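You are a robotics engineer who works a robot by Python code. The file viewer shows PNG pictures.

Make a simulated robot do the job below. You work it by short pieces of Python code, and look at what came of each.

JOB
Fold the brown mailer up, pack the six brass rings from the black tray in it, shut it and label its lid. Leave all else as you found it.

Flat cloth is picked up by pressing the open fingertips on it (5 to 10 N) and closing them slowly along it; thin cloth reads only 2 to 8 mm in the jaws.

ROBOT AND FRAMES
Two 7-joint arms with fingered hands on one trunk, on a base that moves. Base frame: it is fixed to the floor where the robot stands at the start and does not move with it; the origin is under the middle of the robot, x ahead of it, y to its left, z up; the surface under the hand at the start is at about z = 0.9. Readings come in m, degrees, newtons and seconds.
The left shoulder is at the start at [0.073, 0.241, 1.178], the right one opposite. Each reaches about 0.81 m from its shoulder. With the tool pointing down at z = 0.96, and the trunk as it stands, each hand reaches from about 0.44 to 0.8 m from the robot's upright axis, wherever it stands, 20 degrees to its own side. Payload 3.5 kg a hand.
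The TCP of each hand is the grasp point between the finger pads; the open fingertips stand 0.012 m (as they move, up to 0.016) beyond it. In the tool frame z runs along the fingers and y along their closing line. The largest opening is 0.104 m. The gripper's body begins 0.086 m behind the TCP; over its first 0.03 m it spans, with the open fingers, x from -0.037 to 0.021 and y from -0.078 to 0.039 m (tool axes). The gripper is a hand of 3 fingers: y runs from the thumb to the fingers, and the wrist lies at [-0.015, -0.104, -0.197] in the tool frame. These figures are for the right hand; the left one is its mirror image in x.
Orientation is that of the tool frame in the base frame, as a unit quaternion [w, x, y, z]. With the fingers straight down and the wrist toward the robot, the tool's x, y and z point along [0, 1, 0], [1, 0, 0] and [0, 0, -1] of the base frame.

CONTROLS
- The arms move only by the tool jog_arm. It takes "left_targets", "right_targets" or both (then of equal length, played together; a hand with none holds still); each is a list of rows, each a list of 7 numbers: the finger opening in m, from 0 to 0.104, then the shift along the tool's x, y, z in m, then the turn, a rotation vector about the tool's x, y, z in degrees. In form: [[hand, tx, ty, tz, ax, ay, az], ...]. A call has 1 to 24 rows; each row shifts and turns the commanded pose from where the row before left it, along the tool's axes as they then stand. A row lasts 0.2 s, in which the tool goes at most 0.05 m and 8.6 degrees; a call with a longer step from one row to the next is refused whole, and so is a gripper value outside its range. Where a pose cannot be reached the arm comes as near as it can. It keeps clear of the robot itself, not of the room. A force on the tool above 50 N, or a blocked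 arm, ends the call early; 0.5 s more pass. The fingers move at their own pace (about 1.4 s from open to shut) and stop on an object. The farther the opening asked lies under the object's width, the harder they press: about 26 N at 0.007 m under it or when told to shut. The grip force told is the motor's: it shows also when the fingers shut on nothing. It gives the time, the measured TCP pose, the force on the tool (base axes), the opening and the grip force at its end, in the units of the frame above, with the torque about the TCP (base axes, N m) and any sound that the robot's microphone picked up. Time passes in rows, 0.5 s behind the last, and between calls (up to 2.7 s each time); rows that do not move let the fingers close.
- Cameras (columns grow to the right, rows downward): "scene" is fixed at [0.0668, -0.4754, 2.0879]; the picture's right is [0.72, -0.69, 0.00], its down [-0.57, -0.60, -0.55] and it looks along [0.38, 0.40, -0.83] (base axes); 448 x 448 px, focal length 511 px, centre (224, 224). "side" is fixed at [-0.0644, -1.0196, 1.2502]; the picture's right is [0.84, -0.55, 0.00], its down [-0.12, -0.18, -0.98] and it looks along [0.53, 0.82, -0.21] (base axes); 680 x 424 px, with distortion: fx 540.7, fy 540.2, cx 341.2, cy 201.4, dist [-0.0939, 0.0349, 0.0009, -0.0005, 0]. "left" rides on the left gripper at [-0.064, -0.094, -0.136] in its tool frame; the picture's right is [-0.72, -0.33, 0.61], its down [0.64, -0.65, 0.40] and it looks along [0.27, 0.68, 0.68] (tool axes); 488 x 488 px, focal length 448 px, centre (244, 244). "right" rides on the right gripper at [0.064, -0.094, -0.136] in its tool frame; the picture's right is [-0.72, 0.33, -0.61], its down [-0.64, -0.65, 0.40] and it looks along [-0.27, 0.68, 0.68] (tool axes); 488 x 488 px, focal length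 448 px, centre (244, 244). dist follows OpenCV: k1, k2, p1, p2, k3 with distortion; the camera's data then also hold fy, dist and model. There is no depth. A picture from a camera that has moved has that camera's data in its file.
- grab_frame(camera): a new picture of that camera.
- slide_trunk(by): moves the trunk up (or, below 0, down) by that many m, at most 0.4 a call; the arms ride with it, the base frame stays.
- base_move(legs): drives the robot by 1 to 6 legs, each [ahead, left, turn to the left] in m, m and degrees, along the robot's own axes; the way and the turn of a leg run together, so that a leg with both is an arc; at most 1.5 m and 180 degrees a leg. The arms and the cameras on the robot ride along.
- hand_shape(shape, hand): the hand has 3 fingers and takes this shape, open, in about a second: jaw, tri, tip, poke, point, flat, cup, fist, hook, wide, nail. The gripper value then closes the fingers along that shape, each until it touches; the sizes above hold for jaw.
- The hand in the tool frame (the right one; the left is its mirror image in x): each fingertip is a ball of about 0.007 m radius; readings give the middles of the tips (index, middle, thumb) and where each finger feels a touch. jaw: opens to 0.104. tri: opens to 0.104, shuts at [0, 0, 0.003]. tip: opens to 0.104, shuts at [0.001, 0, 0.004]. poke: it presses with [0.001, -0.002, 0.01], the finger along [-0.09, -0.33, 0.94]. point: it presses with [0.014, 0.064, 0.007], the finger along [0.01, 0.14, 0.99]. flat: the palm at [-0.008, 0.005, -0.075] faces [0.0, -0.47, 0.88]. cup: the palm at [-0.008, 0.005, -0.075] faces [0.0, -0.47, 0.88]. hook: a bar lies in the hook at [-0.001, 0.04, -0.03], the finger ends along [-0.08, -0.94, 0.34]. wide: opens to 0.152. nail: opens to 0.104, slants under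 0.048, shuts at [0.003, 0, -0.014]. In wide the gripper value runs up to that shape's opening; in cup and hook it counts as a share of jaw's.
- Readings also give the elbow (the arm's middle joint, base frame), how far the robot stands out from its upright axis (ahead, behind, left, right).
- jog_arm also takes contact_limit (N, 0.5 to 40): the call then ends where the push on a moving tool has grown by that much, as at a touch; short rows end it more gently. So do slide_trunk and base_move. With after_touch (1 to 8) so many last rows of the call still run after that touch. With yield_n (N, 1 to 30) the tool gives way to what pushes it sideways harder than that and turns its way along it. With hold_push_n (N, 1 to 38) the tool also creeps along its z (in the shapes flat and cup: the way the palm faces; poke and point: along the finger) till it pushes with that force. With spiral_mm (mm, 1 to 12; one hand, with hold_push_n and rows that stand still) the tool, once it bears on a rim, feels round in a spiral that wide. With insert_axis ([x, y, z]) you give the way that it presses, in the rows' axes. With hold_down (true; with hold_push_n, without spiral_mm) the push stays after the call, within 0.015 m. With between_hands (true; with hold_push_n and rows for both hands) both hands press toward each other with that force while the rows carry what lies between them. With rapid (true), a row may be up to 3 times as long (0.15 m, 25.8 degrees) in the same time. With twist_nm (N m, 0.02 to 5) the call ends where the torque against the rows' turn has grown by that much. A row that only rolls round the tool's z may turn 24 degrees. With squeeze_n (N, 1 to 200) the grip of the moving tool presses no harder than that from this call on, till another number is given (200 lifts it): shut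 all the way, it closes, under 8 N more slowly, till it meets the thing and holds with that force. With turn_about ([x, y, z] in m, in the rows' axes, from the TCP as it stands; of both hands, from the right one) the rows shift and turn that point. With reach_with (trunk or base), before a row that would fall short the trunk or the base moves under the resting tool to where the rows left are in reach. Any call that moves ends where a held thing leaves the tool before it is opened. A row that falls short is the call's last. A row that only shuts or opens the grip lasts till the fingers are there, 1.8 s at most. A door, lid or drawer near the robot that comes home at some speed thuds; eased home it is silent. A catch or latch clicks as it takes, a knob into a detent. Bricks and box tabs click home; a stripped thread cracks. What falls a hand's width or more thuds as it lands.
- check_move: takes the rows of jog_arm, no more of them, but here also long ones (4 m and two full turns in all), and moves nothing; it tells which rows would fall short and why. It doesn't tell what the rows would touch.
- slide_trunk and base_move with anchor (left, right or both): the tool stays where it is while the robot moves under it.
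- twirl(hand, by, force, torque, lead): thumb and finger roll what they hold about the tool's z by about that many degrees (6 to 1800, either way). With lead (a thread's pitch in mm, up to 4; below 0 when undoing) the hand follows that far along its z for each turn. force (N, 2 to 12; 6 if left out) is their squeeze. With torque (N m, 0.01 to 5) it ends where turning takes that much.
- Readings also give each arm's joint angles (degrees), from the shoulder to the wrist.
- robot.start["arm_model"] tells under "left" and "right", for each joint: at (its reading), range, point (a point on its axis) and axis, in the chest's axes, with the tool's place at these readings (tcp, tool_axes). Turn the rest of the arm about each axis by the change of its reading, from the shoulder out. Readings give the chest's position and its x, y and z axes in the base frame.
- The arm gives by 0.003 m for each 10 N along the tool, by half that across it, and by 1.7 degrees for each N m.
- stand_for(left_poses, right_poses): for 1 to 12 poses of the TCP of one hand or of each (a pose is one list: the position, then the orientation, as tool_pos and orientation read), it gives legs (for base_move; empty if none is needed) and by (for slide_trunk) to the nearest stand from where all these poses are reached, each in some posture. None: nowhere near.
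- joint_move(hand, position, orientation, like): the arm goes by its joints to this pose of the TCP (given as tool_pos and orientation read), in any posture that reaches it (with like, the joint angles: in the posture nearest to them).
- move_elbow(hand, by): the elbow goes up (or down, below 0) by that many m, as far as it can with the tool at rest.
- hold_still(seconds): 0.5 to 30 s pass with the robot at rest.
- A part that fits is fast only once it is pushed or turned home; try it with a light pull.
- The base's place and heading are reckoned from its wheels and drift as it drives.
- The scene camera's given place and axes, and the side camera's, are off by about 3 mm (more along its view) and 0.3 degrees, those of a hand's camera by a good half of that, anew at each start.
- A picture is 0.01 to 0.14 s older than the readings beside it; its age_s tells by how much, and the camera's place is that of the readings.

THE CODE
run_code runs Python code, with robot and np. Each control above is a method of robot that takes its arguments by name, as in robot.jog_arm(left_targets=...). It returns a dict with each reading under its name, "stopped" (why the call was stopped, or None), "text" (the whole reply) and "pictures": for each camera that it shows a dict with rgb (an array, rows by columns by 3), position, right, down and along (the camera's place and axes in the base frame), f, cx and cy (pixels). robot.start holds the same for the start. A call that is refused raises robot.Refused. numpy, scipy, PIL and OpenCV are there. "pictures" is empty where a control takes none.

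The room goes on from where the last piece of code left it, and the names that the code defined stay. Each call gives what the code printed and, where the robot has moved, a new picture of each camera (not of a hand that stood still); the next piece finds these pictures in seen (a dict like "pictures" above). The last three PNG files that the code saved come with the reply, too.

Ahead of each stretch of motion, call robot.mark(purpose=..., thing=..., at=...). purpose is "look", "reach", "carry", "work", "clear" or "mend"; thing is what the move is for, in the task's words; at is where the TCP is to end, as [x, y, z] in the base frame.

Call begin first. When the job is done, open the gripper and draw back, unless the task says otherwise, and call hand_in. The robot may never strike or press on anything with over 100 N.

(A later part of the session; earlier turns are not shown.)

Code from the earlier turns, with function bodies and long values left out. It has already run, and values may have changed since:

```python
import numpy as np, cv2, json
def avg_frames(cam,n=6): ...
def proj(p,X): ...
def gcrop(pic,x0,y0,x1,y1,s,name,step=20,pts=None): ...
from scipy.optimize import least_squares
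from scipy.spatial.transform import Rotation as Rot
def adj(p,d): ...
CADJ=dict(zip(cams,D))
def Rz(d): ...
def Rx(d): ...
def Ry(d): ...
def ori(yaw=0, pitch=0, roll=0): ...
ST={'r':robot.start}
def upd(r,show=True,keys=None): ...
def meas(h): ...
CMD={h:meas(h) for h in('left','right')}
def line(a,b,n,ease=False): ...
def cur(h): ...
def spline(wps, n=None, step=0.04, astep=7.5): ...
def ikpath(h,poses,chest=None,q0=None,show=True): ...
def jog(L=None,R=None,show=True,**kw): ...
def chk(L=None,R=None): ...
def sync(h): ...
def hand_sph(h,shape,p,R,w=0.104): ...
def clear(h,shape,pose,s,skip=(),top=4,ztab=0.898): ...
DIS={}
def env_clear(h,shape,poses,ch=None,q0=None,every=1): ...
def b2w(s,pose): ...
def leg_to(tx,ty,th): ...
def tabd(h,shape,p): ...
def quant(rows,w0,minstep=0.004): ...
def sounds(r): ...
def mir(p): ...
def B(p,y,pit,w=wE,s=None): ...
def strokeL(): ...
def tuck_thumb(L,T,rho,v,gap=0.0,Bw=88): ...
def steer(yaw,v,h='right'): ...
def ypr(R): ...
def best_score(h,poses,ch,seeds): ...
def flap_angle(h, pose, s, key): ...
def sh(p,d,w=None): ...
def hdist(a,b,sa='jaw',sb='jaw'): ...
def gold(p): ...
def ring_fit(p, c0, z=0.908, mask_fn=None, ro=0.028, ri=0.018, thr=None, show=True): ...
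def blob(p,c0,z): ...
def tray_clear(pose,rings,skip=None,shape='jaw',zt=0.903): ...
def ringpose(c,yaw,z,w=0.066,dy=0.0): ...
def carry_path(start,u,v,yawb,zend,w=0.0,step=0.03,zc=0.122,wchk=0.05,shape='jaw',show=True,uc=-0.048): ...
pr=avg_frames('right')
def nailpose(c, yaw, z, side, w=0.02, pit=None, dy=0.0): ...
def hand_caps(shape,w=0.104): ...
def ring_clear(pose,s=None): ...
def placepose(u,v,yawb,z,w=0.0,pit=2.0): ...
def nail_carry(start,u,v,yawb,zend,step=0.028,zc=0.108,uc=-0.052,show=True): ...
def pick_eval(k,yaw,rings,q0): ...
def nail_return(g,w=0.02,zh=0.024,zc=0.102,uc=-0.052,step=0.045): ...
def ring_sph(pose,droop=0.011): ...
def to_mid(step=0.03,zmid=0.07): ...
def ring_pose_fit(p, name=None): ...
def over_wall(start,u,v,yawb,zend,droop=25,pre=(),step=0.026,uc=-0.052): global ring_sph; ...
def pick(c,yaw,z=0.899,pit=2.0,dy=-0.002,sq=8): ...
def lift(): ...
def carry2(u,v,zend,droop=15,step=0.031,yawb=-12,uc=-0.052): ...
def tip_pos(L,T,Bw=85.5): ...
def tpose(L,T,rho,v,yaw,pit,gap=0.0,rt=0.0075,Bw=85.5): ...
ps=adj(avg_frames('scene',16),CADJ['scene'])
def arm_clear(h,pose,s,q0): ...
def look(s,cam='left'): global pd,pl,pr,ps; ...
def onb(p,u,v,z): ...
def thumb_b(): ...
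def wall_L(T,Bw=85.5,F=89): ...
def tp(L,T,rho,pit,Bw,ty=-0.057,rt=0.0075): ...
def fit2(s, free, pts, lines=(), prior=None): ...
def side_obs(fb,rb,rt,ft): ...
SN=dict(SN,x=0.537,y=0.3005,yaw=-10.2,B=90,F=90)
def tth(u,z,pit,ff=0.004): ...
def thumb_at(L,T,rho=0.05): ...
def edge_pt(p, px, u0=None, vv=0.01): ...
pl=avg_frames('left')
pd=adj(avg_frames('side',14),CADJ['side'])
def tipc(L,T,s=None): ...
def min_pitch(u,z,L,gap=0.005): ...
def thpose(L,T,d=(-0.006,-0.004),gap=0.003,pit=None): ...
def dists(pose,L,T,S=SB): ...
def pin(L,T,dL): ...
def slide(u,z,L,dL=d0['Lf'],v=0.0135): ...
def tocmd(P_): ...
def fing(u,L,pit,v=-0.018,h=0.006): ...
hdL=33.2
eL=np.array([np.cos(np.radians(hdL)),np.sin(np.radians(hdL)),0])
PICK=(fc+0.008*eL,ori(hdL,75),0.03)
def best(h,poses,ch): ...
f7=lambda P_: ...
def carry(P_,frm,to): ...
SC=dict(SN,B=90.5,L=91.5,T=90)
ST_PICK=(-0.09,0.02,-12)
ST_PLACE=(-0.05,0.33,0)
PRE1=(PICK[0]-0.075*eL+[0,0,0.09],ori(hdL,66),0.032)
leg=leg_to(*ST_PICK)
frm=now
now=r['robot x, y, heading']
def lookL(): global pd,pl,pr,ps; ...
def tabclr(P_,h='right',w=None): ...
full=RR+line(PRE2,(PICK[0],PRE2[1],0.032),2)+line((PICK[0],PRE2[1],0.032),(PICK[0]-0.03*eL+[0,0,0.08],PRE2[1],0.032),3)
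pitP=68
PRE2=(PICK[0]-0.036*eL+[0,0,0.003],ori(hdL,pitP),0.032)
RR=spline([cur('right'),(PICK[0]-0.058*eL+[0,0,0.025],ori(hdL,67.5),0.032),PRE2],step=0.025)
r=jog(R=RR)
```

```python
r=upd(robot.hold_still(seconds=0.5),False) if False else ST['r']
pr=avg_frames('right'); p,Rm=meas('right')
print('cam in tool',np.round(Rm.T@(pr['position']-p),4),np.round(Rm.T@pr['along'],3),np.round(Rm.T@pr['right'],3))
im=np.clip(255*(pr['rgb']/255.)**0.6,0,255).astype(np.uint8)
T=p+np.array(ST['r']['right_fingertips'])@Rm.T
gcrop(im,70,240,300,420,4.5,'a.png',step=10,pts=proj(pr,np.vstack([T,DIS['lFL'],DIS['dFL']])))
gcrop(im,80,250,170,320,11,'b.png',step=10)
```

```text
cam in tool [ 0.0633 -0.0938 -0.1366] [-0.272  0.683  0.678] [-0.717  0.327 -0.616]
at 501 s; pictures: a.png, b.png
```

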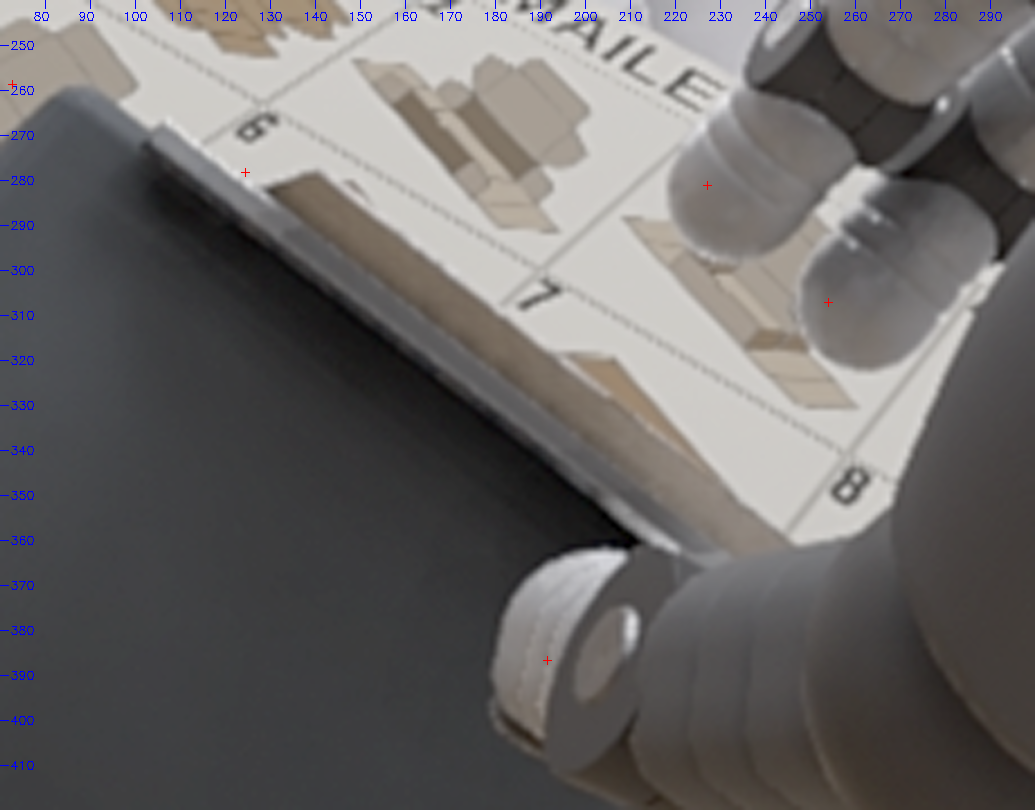

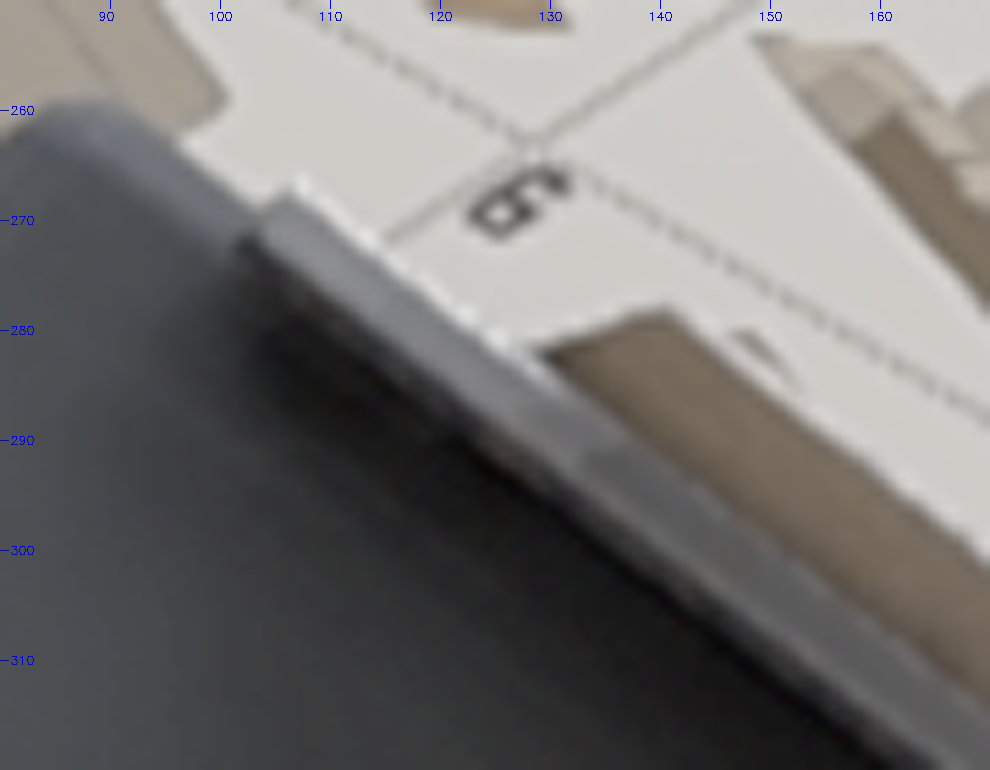

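```python
nL=np.array([-eL[1],eL[0],0])
PK=(PICK[0]+0.0005*eL-0.001*nL+[0,0,0.0005],ori(hdL,pitP),0.032)
RR=line(cur('right'),(PK[0],PK[1],0.032),2,True)
RR[0]=(RR[0][0],RR[0][1],0.026); RR[1]=(RR[1][0],RR[1][1],0.02)
RR+=[(PK[0],PK[1],0.0),(PK[0],PK[1],0.0)]
robot.mark(purpose='reach',thing='label',at=[float(v) for v in PK[0]])
r=jog(R=RR,squeeze_n=12,contact_limit=8); 
lookL()
```

```text
t 504.7 stopped None
  left [0.4685, 0.0066, 1.1008] F [-0.2, 0.6, -0.6] w 0.0434 0.1 q [107, 44, -85, 95, 111, -53, -17]
  right [0.4299, -0.3725, 0.9767] F [1.6, -1.0, 1.8] w 0.0001 12.2 q [23, 32, 1, 81, 135, -50, -92]
  extra {'left_mean force': [0.03, -0.23, -0.16], 'right_mean force': [0.14, -0.37, 1.99], 'right_touch': [[0.0072, 0.0018, 0.0064], [-0.0113, 0.0011, 0.0053], [0.0009, -0.0031, -0.004]], "right joints allow a turn about the tool's z of": [80.0, -120.0]}
   right meas-cmd mm [0.8 0.5 2.4] deg [-0.  -0.1 -0. ] tips [[0.0074, 0.0058, 0.0042], [-0.0103, 0.0056, 0.0028], [0.0013, -0.0061, 0.002]]
at 505 s; pictures: scene, right, side, a.png, b.png, c.png
```

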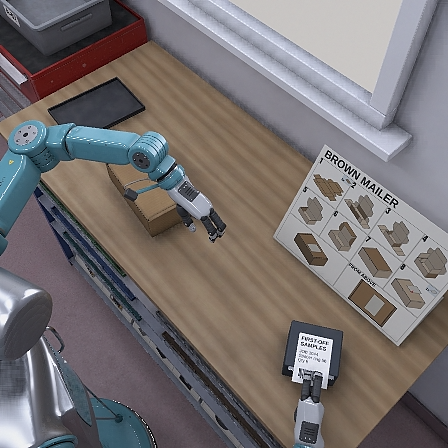

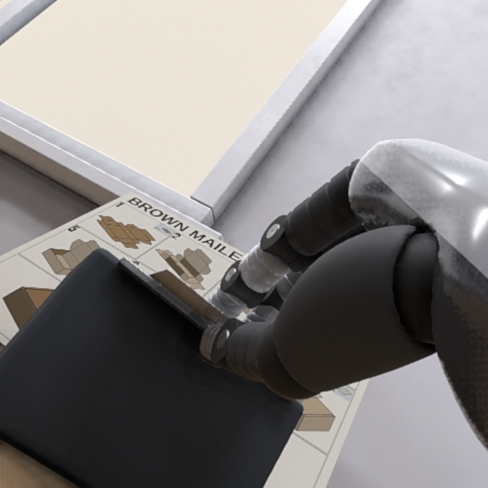

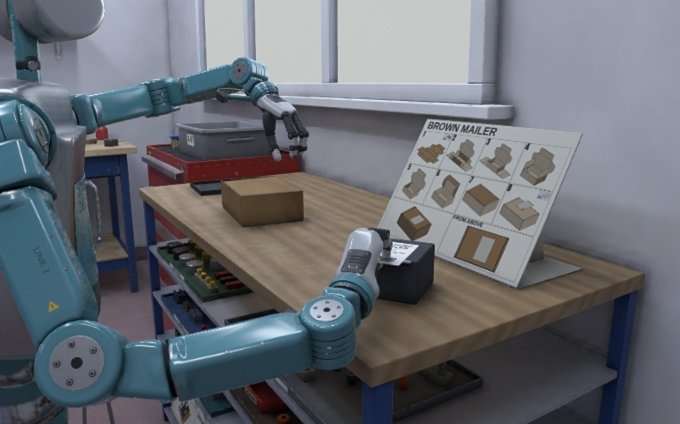

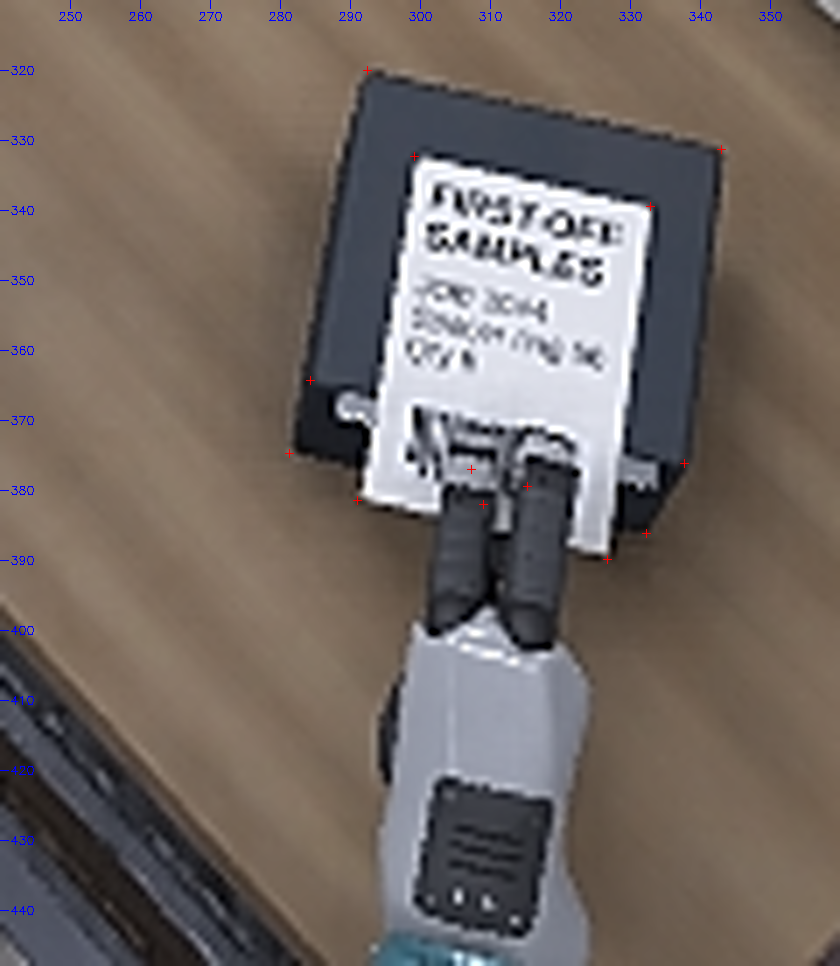

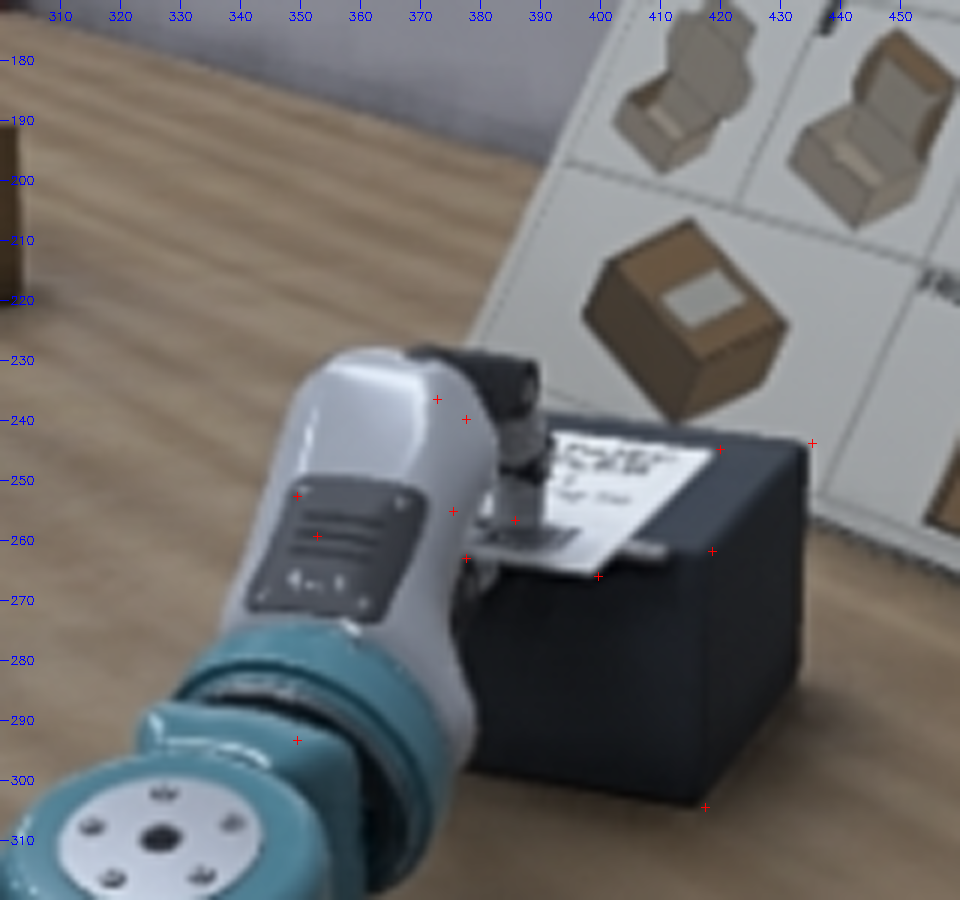

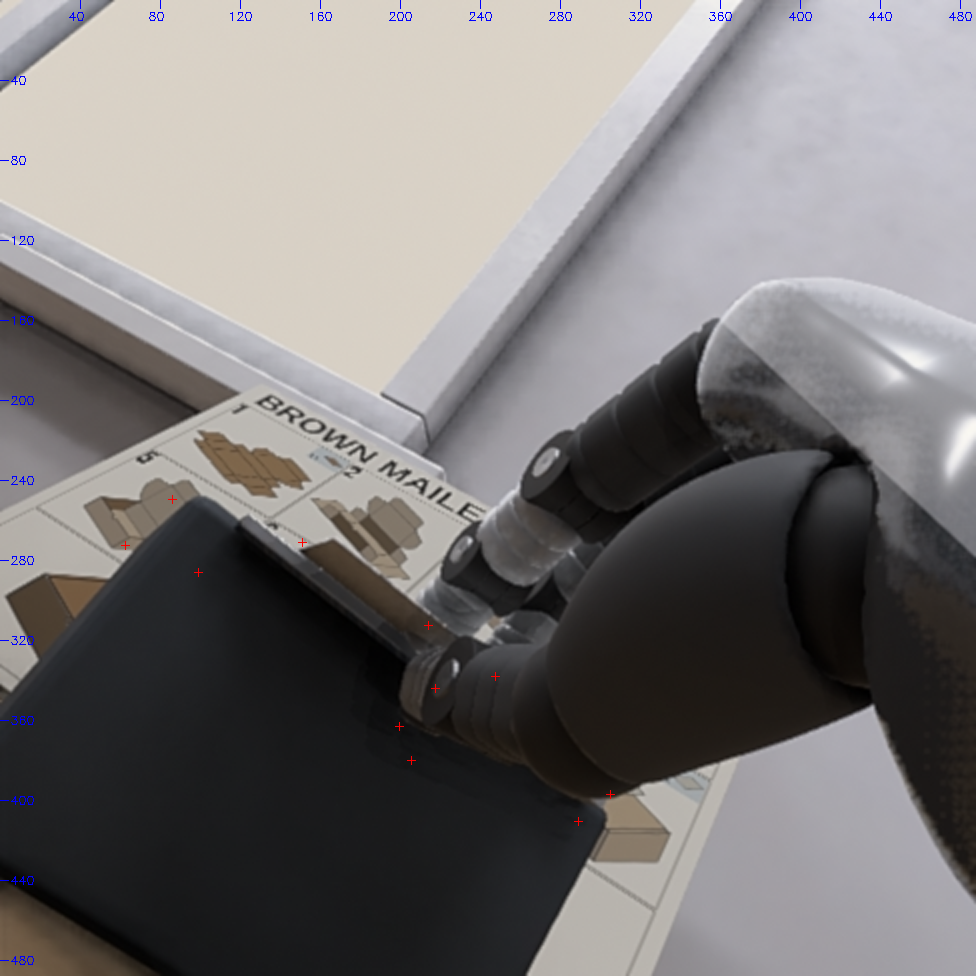

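```python
c0=cur('right')
UP1=(c0[0]-0.02*eL+[0,0,0.06],ori(hdL,72),0.0)
RR=spline([c0,(c0[0]-0.002*eL+[0,0,0.012],c0[1],0.0),(c0[0]-0.009*eL+[0,0,0.034],ori(hdL,69.5),0.0),UP1],n=6)
chk(R=RR)
robot.mark(purpose='carry',thing='label',at=[float(v) for v in UP1[0]])
r=jog(R=RR,contact_limit=10)
lookL()
```

```text
every row is in reach
t 507.6 stopped None
  left [0.4683, 0.0063, 1.1008] F [0.1, 0.5, 0.0] w 0.0434 0.0 q [107, 44, -85, 94, 111, -53, -17]
  right [0.413, -0.3819, 1.0348] F [-0.1, -0.6, -0.1] w 0.0001 12.7 q [22, 36, 4, 89, 138, -48, -87]
  extra {'right_touch': [[0.0054, 0.0005, 0.0044], [-0.0114, 0.0013, 0.0022], [0.0005, 0.0001, 0.0029]], "right joints allow a turn about the tool's z of": [70.0, -130.0]}
   right meas-cmd mm [0.7 2.  0.5] deg [0.1 0.  0.2] tips [[0.0056, 0.0037, 0.0043], [-0.0112, 0.0067, 0.0028], [0.0005, -0.0068, 0.0016]]
at 508 s; pictures: scene, right, side, a.png, b.png, c.png
```

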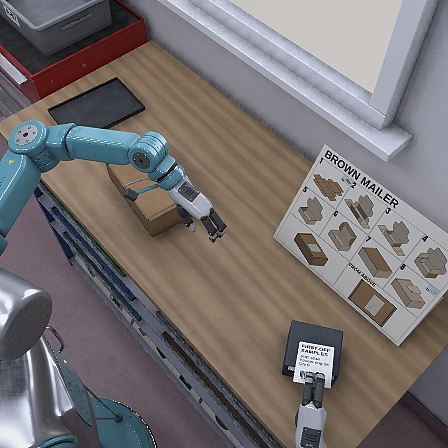

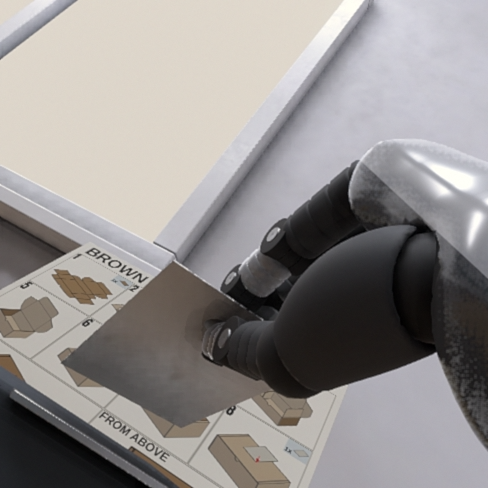

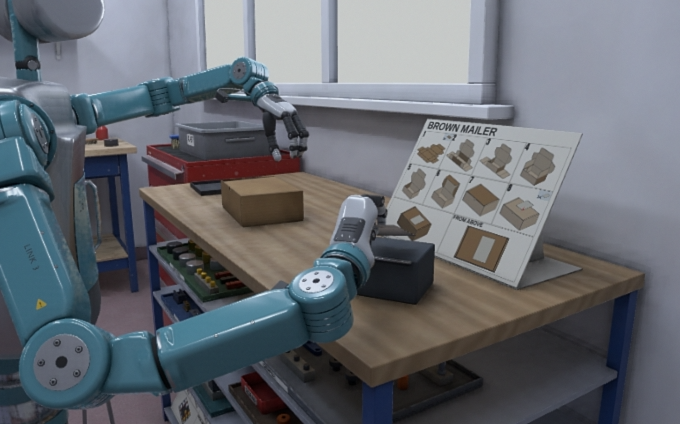

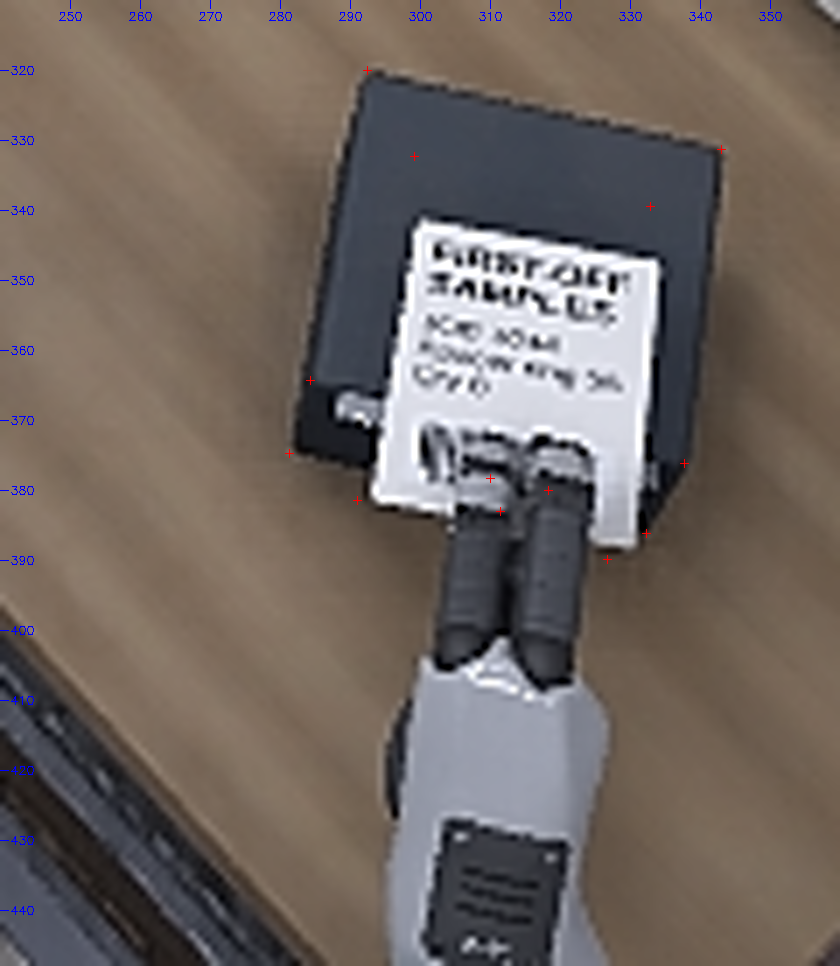

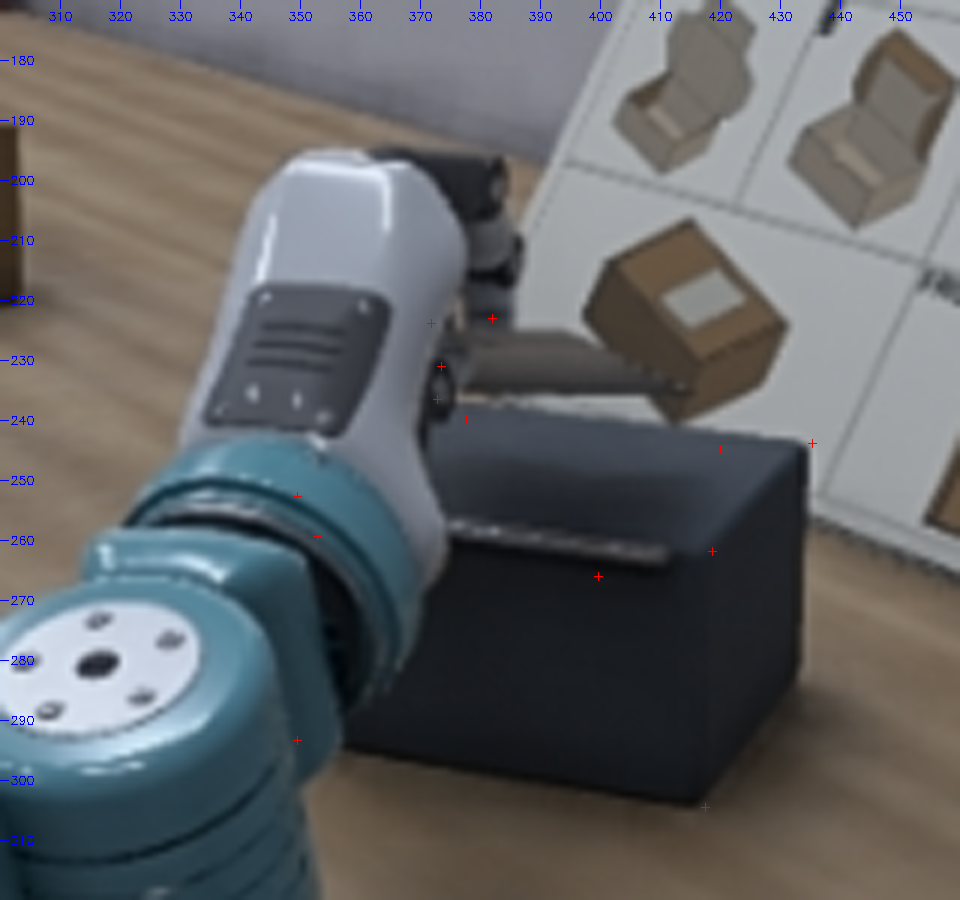

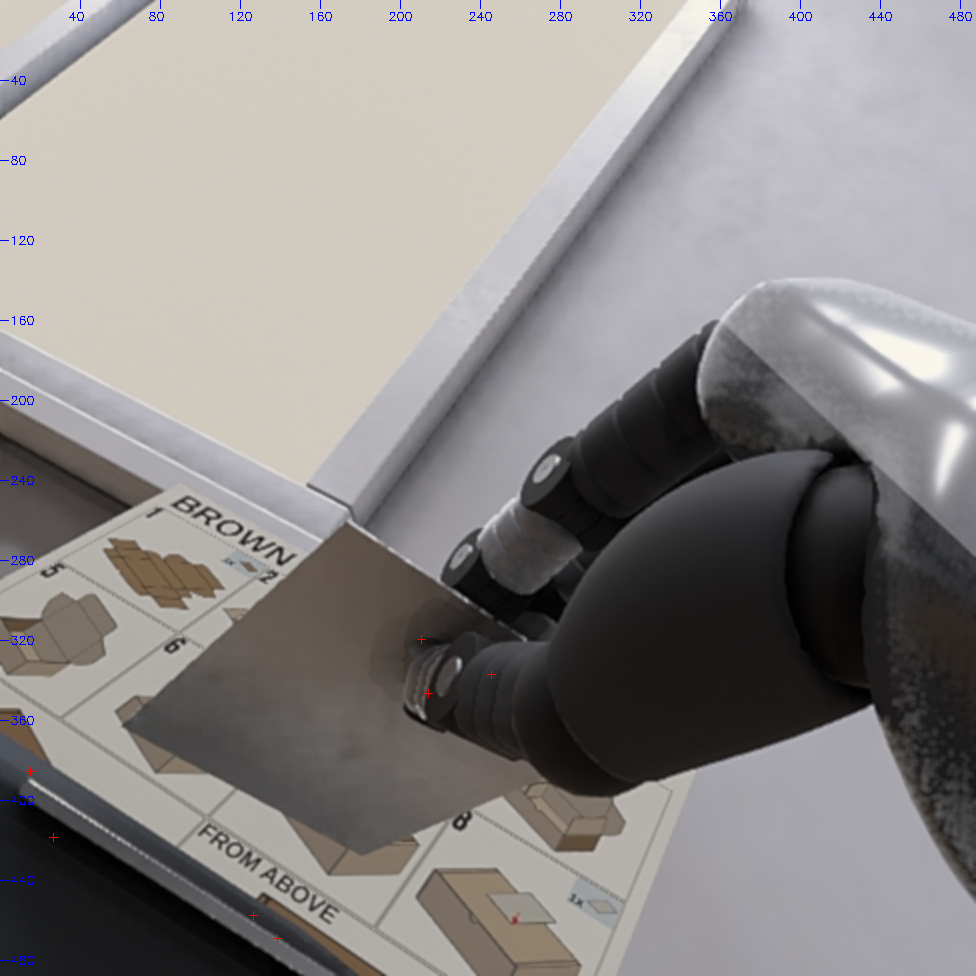

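```python
LW,LLn=0.0765,0.1145
LC={'FL':np.array([-LLn/2,LW/2,0]),'FR':np.array([-LLn/2,-LW/2,0]),'BL':np.array([LLn/2,LW/2,0]),'BR':np.array([LLn/2,-LW/2,0])}
def fitlab(obs,x0,show=True):
    def f(x):
        R=Rz(x[3])@Ry(x[4])@Rx(x[5]); return np.concatenate([(proj(p,x[:3]+R@LC[k])-[u,v])*w for p,k,u,v,w in obs])
    so=least_squares(f,x0,x_scale=[.001]*3+[1]*3); x=so.x
    if show: print(np.round(x,4),np.round(so.fun,1))
    return x[:3],Rz(x[3])@Ry(x[4])@Rx(x[5])
oR=[(pr,'FL',174,261,1),(pr,'BL',63,363,1),(pr,'BR',181,427.5,1)]
oF=[(ps,'BL',299.5,341.3,1),(ps,'BR',334.3,347,1),(ps,'FL',293,382,1),(ps,'FR',331,388.3,1),(pd,'FR',394,224.5,1),(pd,'BR',415.5,235.5,1)]
x0=[0.45,-0.36,1.01,33,25,0]
p,Rm=meas('right')
for nm,o in(('hand cam',oR),('fixed',oF),('all',[(a,b,c,d,0.3) for a,b,c,d,e in oR]+oF)):
    c_,R_=fitlab(o,x0); print(nm,'in tool',np.round(Rm.T@(c_-p),4),'axes in tool',np.round((Rm.T@R_).T,3).tolist())
    print('   TCP in label',np.round(R_.T@(p-c_),4),'lowest',min((c_+R_@v)[2] for v in LC.values()))
    if nm=='all': LAB=(Rm.T@(c_-p),Rm.T@R_)
print(ypr(Rm))
```

```text
[ 0.4556 -0.3623  1.0231 30.4588 23.2724 -5.8243] [-0. -0. -0.  0. -0.  0.]
hand cam in tool [-0.0071  0.0032  0.0477] axes in tool [[-0.048, -0.092, 0.995], [0.995, -0.087, 0.04], [0.083, 0.992, 0.096]]
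   TCP in label [-0.0475  0.0054 -0.0072] lowest 0.9969313053469322
[ 0.4498 -0.3577  1.0179 31.2793 22.5633 -6.8118] [-0.5  0.2 -0.5  0.4 -0.7 -0.3 -0.9  0.3  1.2 -0.   0.7 -0.4]
fixed in tool [-0.     -0.0025  0.0471] axes in tool [[-0.035, -0.08, 0.996], [0.994, -0.109, 0.026], [0.106, 0.991, 0.083]]
   TCP in label [-0.0471 -0.0015 -0.0014] lowest 0.9917224618671474
[ 0.449  -0.3613  1.0213 31.1322 22.2673 -4.851 ] [-1.9 -1.3 -2.2 -1.4 -1.6 -0.2  0.9  0.5  0.9  1.6  0.6  0.3  0.4  2.   2.2 -0.6  2.  -1.1]
all in tool [-0.0027 -0.0001  0.0435] axes in tool [[-0.037, -0.075, 0.996], [0.997, -0.074, 0.032], [0.071, 0.994, 0.077]]
   TCP in label [-0.0435  0.0013 -0.0031] lowest 0.9965737542311641
[33.1 72.   0.4]
at 508 s; pictures: none, as the robot has not moved
```

```python
def orth(R): 
    U,_,Vt=np.linalg.svd(R); return U@Vt
LAB=(np.array([-0.002,-0.0035,0.047]),orth(np.array([[-0.04,-0.085,0.996],[0.995,-0.098,0.032],[0.095,0.992,0.09]]).T))
def labcorn(P_,LAB_=None):
    c_,R_=LAB_ or LAB; return np.array([P_[0]+P_[1]@(c_+R_@LC[k]) for k in('FL','FR','BR','BL')])
for t in np.linspace(0,1,6):
    st=np.array(now)+(np.array(ST_PLACE)-now)*t; P_=carry(cur('right'),now,st); Pl=carry(cur('left'),now,st); X=labcorn(P_)
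    print(np.round(P_[0],3),tabclr(P_),clear('right','jaw',P_,SC,top=1,ztab=-1),'label far',np.round(X[2:],3).tolist(),'left',clear('left','jaw',Pl,SC,top=1))
leg=leg_to(*ST_PLACE); print(leg)
robot.mark(purpose='carry',thing='label',at=[0.488,0.289,1.0])
r=upd(robot.base_move(legs=[leg])); print(r['robot x, y, heading'])
frm=now; now=r['robot x, y, heading']
for h in('left','right'):
    P_=carry((*CMD[h][:2],0),frm,now); CMD[h]=(P_[0],P_[1]); p,Rm=meas(h); print(h,np.round((p-P_[0])*1e3,1),np.round(np.degrees(Rot.from_matrix(Rm@P_[1].T).as_rotvec()),1))
look(SC,'left')
```

```text
[ 0.412 -0.384  1.034] (66, 'j6', 62, 'th3') [(560, 'oR', 'i3')] label far [[0.516, -0.367, 0.998], [0.474, -0.303, 0.99]] left [(179, 'oR', 'th3')]
[ 0.437 -0.3    1.034] (51, 'j6', 41, 'th2') [(474, 'oR', 'i3')] label far [[0.54, -0.279, 0.998], [0.495, -0.217, 0.99]] left [(120, 'oR', 'th3')]
[ 0.46  -0.216  1.034] (42, 'j6', 48, 'wrist') [(388, 'oR', 'i3')] label far [[0.562, -0.19, 0.998], [0.515, -0.13, 0.99]] left [(101, 'iR', 'th3')]
[ 0.483 -0.131  1.034] (41, 'j6', 43, 'j6') [(301, 'oR', 'i3')] label far [[0.583, -0.101, 0.998], [0.534, -0.043, 0.99]] left [(105, 'F', 'th3')]
[ 0.504 -0.046  1.034] (41, 'j6', 67, 'j6') [(216, 'oR', 'i3')] label far [[0.603, -0.011, 0.998], [0.551, 0.045, 0.99]] left [(103, 'F', 'th3')]
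[0.525 0.04  1.034] (41, 'j6', 119, 'j6') [(132, 'oR', 'i3')] label far [[0.622, 0.079, 0.998], [0.568, 0.133, 0.99]] left [(103, 'oL', 'th3')]
[0.004110359306491917, 0.3116275845831887, 12.3]
t 510.0 stopped None
  left [0.4954, 0.4306, 1.0992] F [0.3, 1.0, -0.2] w 0.0434 0.1 q [107, 44, -85, 94, 111, -53, -17]
  right [0.5242, 0.0391, 1.0351] F [0.7, -0.5, -0.5] w 0.0001 11.9 q [22, 36, 5, 89, 138, -48, -87]
  extra {'right_touch': [[0.0051, 0.0004, 0.0037], [-0.0107, 0.0012, 0.0022], [-0.0005, -0.0009, 0.0031]]}
[-0.0468, 0.3309, 0.2]
left [-4.  -5.7 -0.8] [ 0.2  0.1 -0.1]
right [-4.5 -4.1  0.8] [0.1 0.  0. ]
at 510 s; pictures: scene, right, left, side, a.png, b.png, c.png
```

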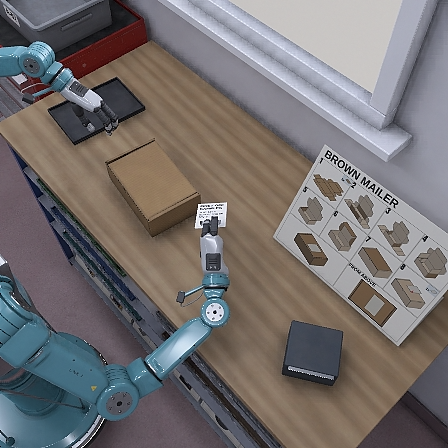

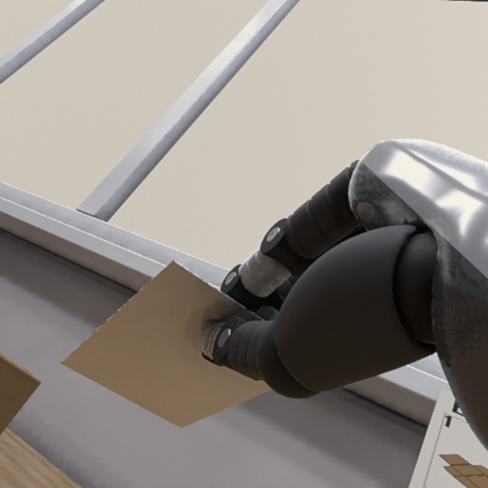

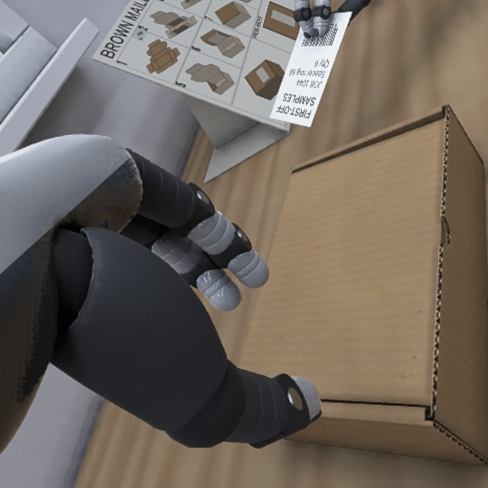

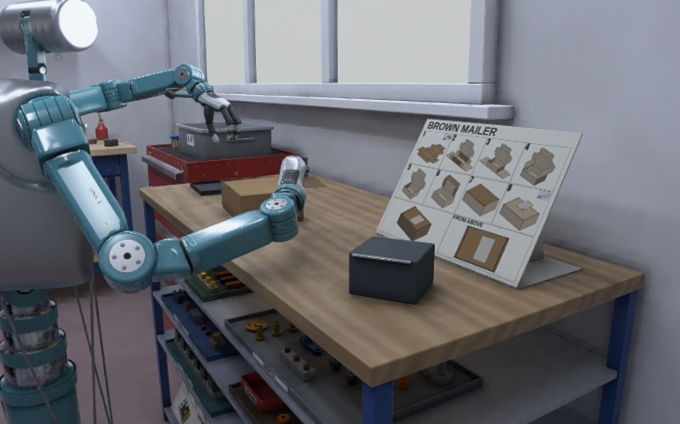

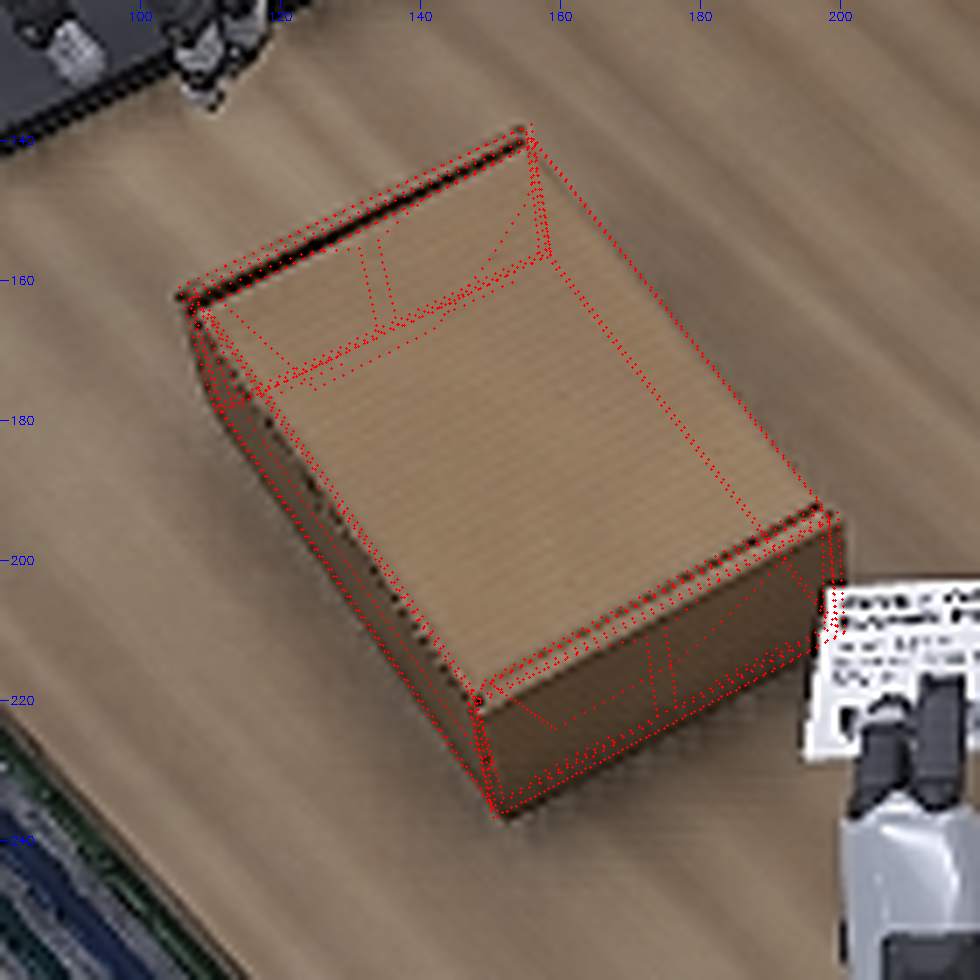

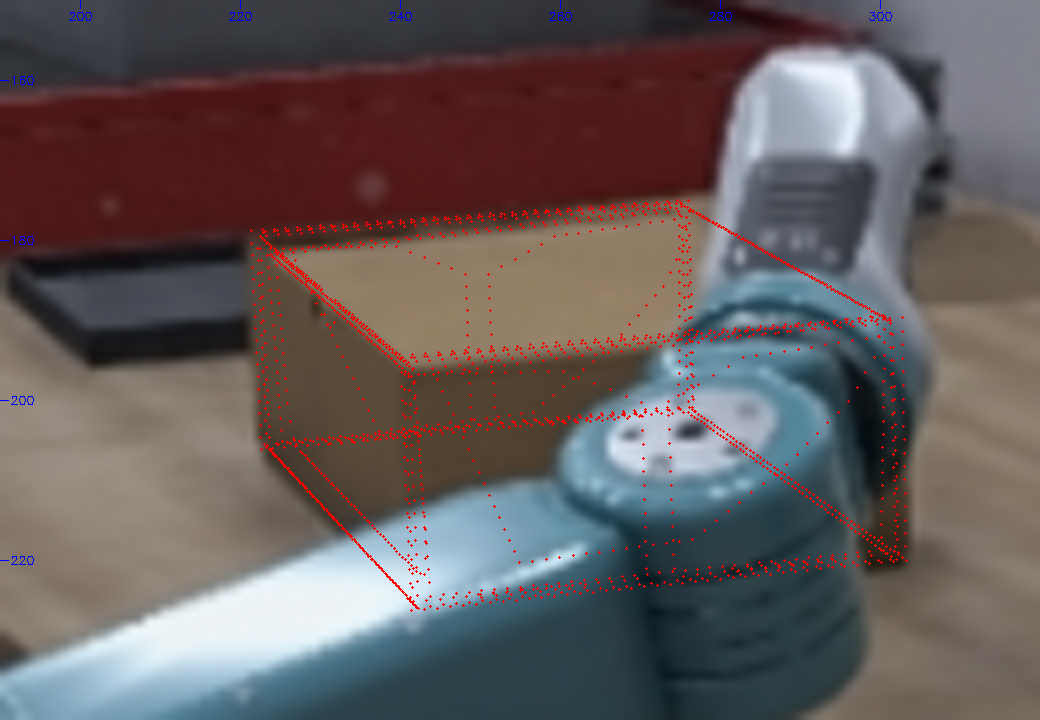

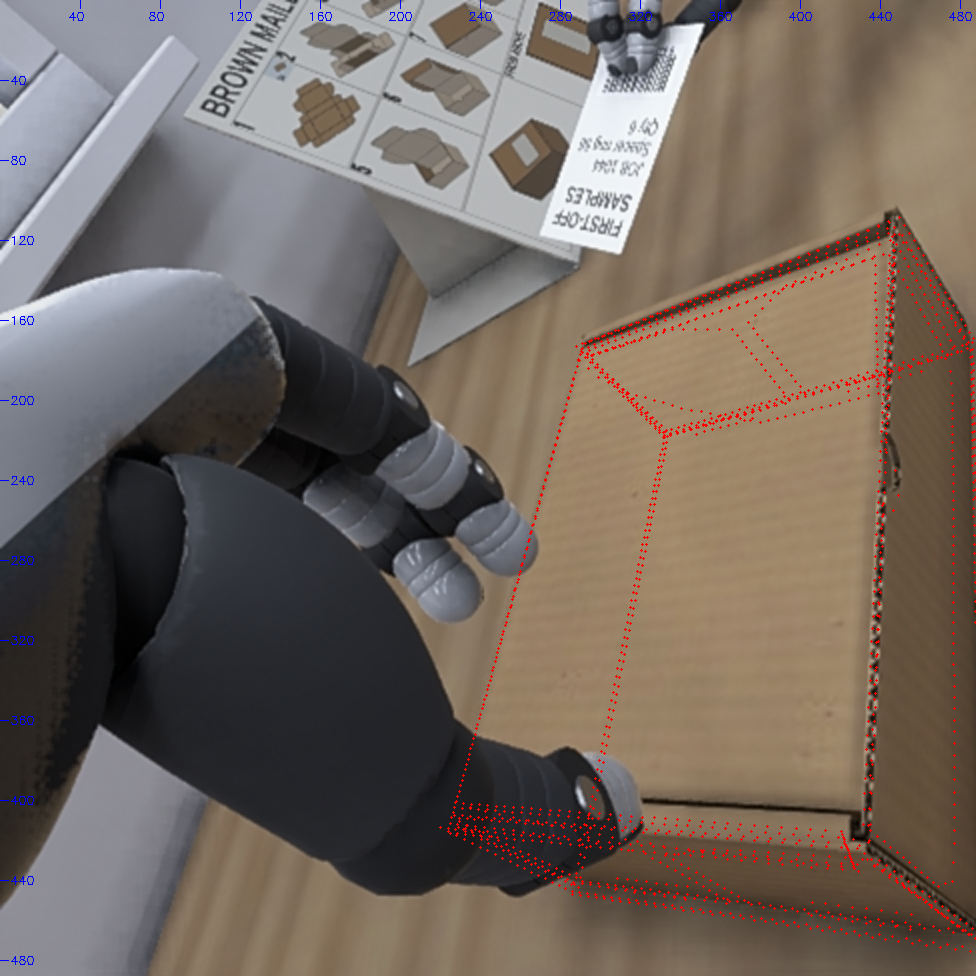

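```python
sync('left'); sync('right')
def handfor(tilt,far=(0.0575,-0.020,0.0805),yaw=0,roll=0,w=0.0,LAB_=None):
    c_,R_=LAB_ or LAB; Rl=Rz(yaw)@Ry(tilt)@Rx(roll); cl=np.array(far)-Rl@[LLn/2,0,0]; Rh=Rl@R_.T
    return b2w(SN,(cl-Rh@c_,Rh,w))
H0=handfor(23); print(H0[0],ypr(H0[1]),tabclr(H0),clear('right','jaw',H0,SC,top=3,ztab=-1))
Hf=handfor(8); Hf=(Hf[0],H0[1],0.0); print(Hf[0],tabclr(Hf),clear('right','jaw',Hf,SC,top=3,ztab=-1))
HP=(H0[0]+[0,0,0.025],H0[1],0.0)
c0=cur('right')
wp=[c0,(np.array([0.515,0.10,1.075]),ori(32,66,2),0.0),(np.array([0.495,0.22,1.08]),ori(6,63,4),0.0),HP]
RR=spline(wp,step=0.035,astep=6); print(len(RR))
c=chk(R=RR)
for P_ in RR: print(np.round(P_[0],3),tabclr(P_)[:2],clear('right','jaw',P_,SC,top=1,ztab=-1),'label low',round(labcorn(P_)[:,2].min(),3),hdist(cur('left'),P_))
o=ikpath('right',RR)
```

```text
[0.4953 0.2878 1.0228] [-27.8  71.1  18.6] (40, 'j6', 522, 'm3') [(19, 'F', 'th1'), (24, 'L', 'th1'), (24, 'T', 'th1')]
[0.4882 0.2891 0.9965] (23, 'j6', 521, 'm3') [(-5, 'F', 'th2'), (-1, 'L', 'th2'), (-1, 'T', 'th2')]
11
every row is in reach
[0.52  0.064 1.057] (72, 'j6') [(122, 'oR', 'th3')] label low 1.009 (314, 'i2', 'i3')
[0.517 0.089 1.072] (98, 'j6') [(113, 'oR', 'th3')] label low 1.021 (286, 'i2', 'i3')
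[0.512 0.115 1.076] (107, 'j6') [(99, 'oR', 'th3')] label low 1.022 (260, 'i2', 'i3')
[0.507 0.144 1.078] (111, 'j6') [(87, 'oR', 'th3')] label low 1.023 (231, 'i2', 'i3')
[0.501 0.173 1.079] (116, 'j6') [(81, 'oR', 'th3')] label low 1.024 (203, 'i2', 'i2')
[0.496 0.2   1.08 ] (122, 'j6') [(78, 'oR', 'th1')] label low 1.023 (176, 'i2', 'i2')
[0.495 0.222 1.08 ] (125, 'j6') [(80, 'iR', 'th1')] label low 1.023 (153, 'i2', 'i2')
[0.495 0.242 1.077] (114, 'j6') [(75, 'F', 'th1')] label low 1.024 (135, 'i2', 'i2')
[0.495 0.26  1.07 ] (100, 'j6') [(66, 'F', 'th1')] label low 1.021 (119, 'i2', 'i2')
[0.495 0.275 1.06 ] (82, 'j6') [(55, 'F', 'th1')] label low 1.015 (105, 'i2', 'i1')
[0.495 0.288 1.048] (63, 'j6') [(42, 'F', 'th1')] label low 1.007 (95, 'i2', 'i1')
[0.52  0.064 1.057] err 0.000 m 42 [ 19  28  11 102 113 -43 -68] [ 0.1  -0.06  0.93]
[0.517 0.089 1.072] err 0.000 m 32 [ 18  29   7 112  97 -32 -51] [ 0.1  -0.06  0.93]
[0.512 0.115 1.076] err 0.000 m 24 [ 16  31   1 120  70 -24 -26] [ 0.09 -0.07  0.93]
[0.507 0.144 1.078] err 0.000 m 17 [ 16  19   0 127  45 -31 -13] [ 0.09 -0.01  0.9 ]
[0.501 0.173 1.079] err 0.000 m 13 [ 15  10  -4 131  24 -35  -4] [0.09 0.04 0.89]
[0.496 0.2   1.08 ] err 0.000 m 11 [ 15   4 -12 133   2 -38   6] [0.09 0.07 0.88]
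[0.495 0.222 1.08 ] err 0.000 m 11 [ 16   2 -21 133 -20 -41  20] [0.09 0.08 0.88]
[0.495 0.242 1.077] err 0.000 m 15 [ 17   2 -30 129 -41 -42  36] [0.1  0.09 0.88]
[0.495 0.26  1.07 ] err 0.000 m 20 [ 20   3 -38 124 -60 -48  52] [0.11 0.09 0.89]
[0.495 0.275 1.06 ] err 0.000 m 26 [ 24   3 -46 117 -72 -57  64] [0.12 0.09 0.89]
[0.495 0.288 1.048] err 0.000 m 25 [ 27   2 -52 110 -81 -66  73] [0.14 0.1  0.9 ]
at 510 s; pictures: scene, side
```

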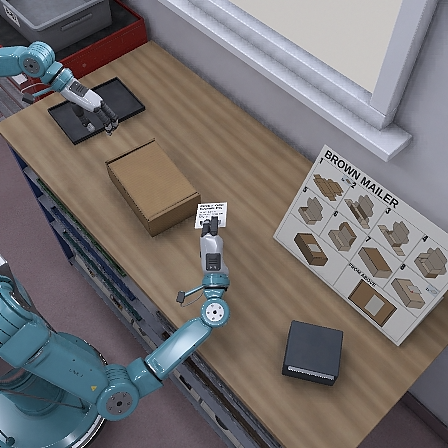

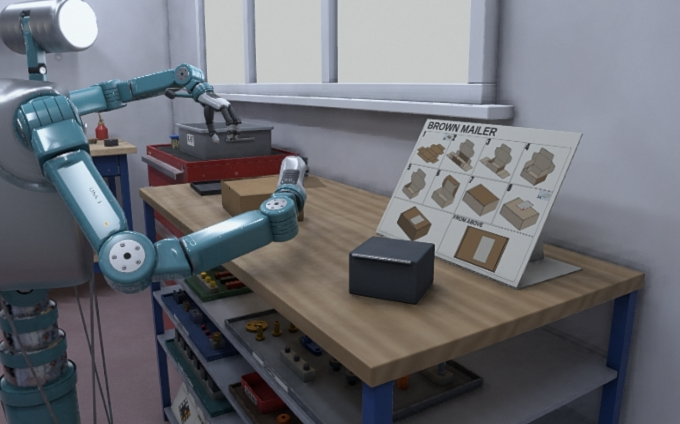

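```python
robot.mark(purpose='carry',thing='label',at=[float(v) for v in HP[0]])
r=jog(R=RR)
def lookP(s=None):
    global ps,pd,pl,pr
    s=s or SC
    ps=adj(avg_frames('scene'),CADJ['scene']); pd=adj(avg_frames('side'),CADJ['side']); pl=avg_frames('left'); pr=avg_frames('right')
    X=labcorn((*meas('right'),0))
    gcrop(ps,90,125,210,245,8,'a.png',step=10,pts=proj(ps,X)); gcrop(pd,200,135,320,235,8,'b.png',step=10,pts=proj(pd,X)); gcrop(pl,0,0,488,488,2,'c.png',step=40,pts=proj(pl,X))
lookP()
```

```text
t 512.7 stopped None
  left [0.4954, 0.4306, 1.0994] F [-0.1, -0.5, 0.2] w 0.0434 0.0 q [107, 44, -85, 94, 111, -53, -17]
  right [0.4936, 0.2898, 1.0479] F [-0.1, 0.1, -0.3] w 0.0003 12.0 q [43, 11, -68, 110, 110, 84, -102]
  extra {'right_touch': [[0.0047, -0.0003, 0.0035], [-0.0116, 0.0012, 0.0026], [0.0015, -0.0003, 0.0028]], "right joints allow a turn about the tool's z of": [60.0, -70.0]}
   right meas-cmd mm [-1.7  2.   0.1] deg [-0.  -0.1 -0.1] tips [[0.0044, 0.0046, 0.003], [-0.0112, 0.0064, 0.0028], [0.0016, -0.0064, 0.0027]]
at 513 s; pictures: scene, right, side, a.png, b.png, c.png
```

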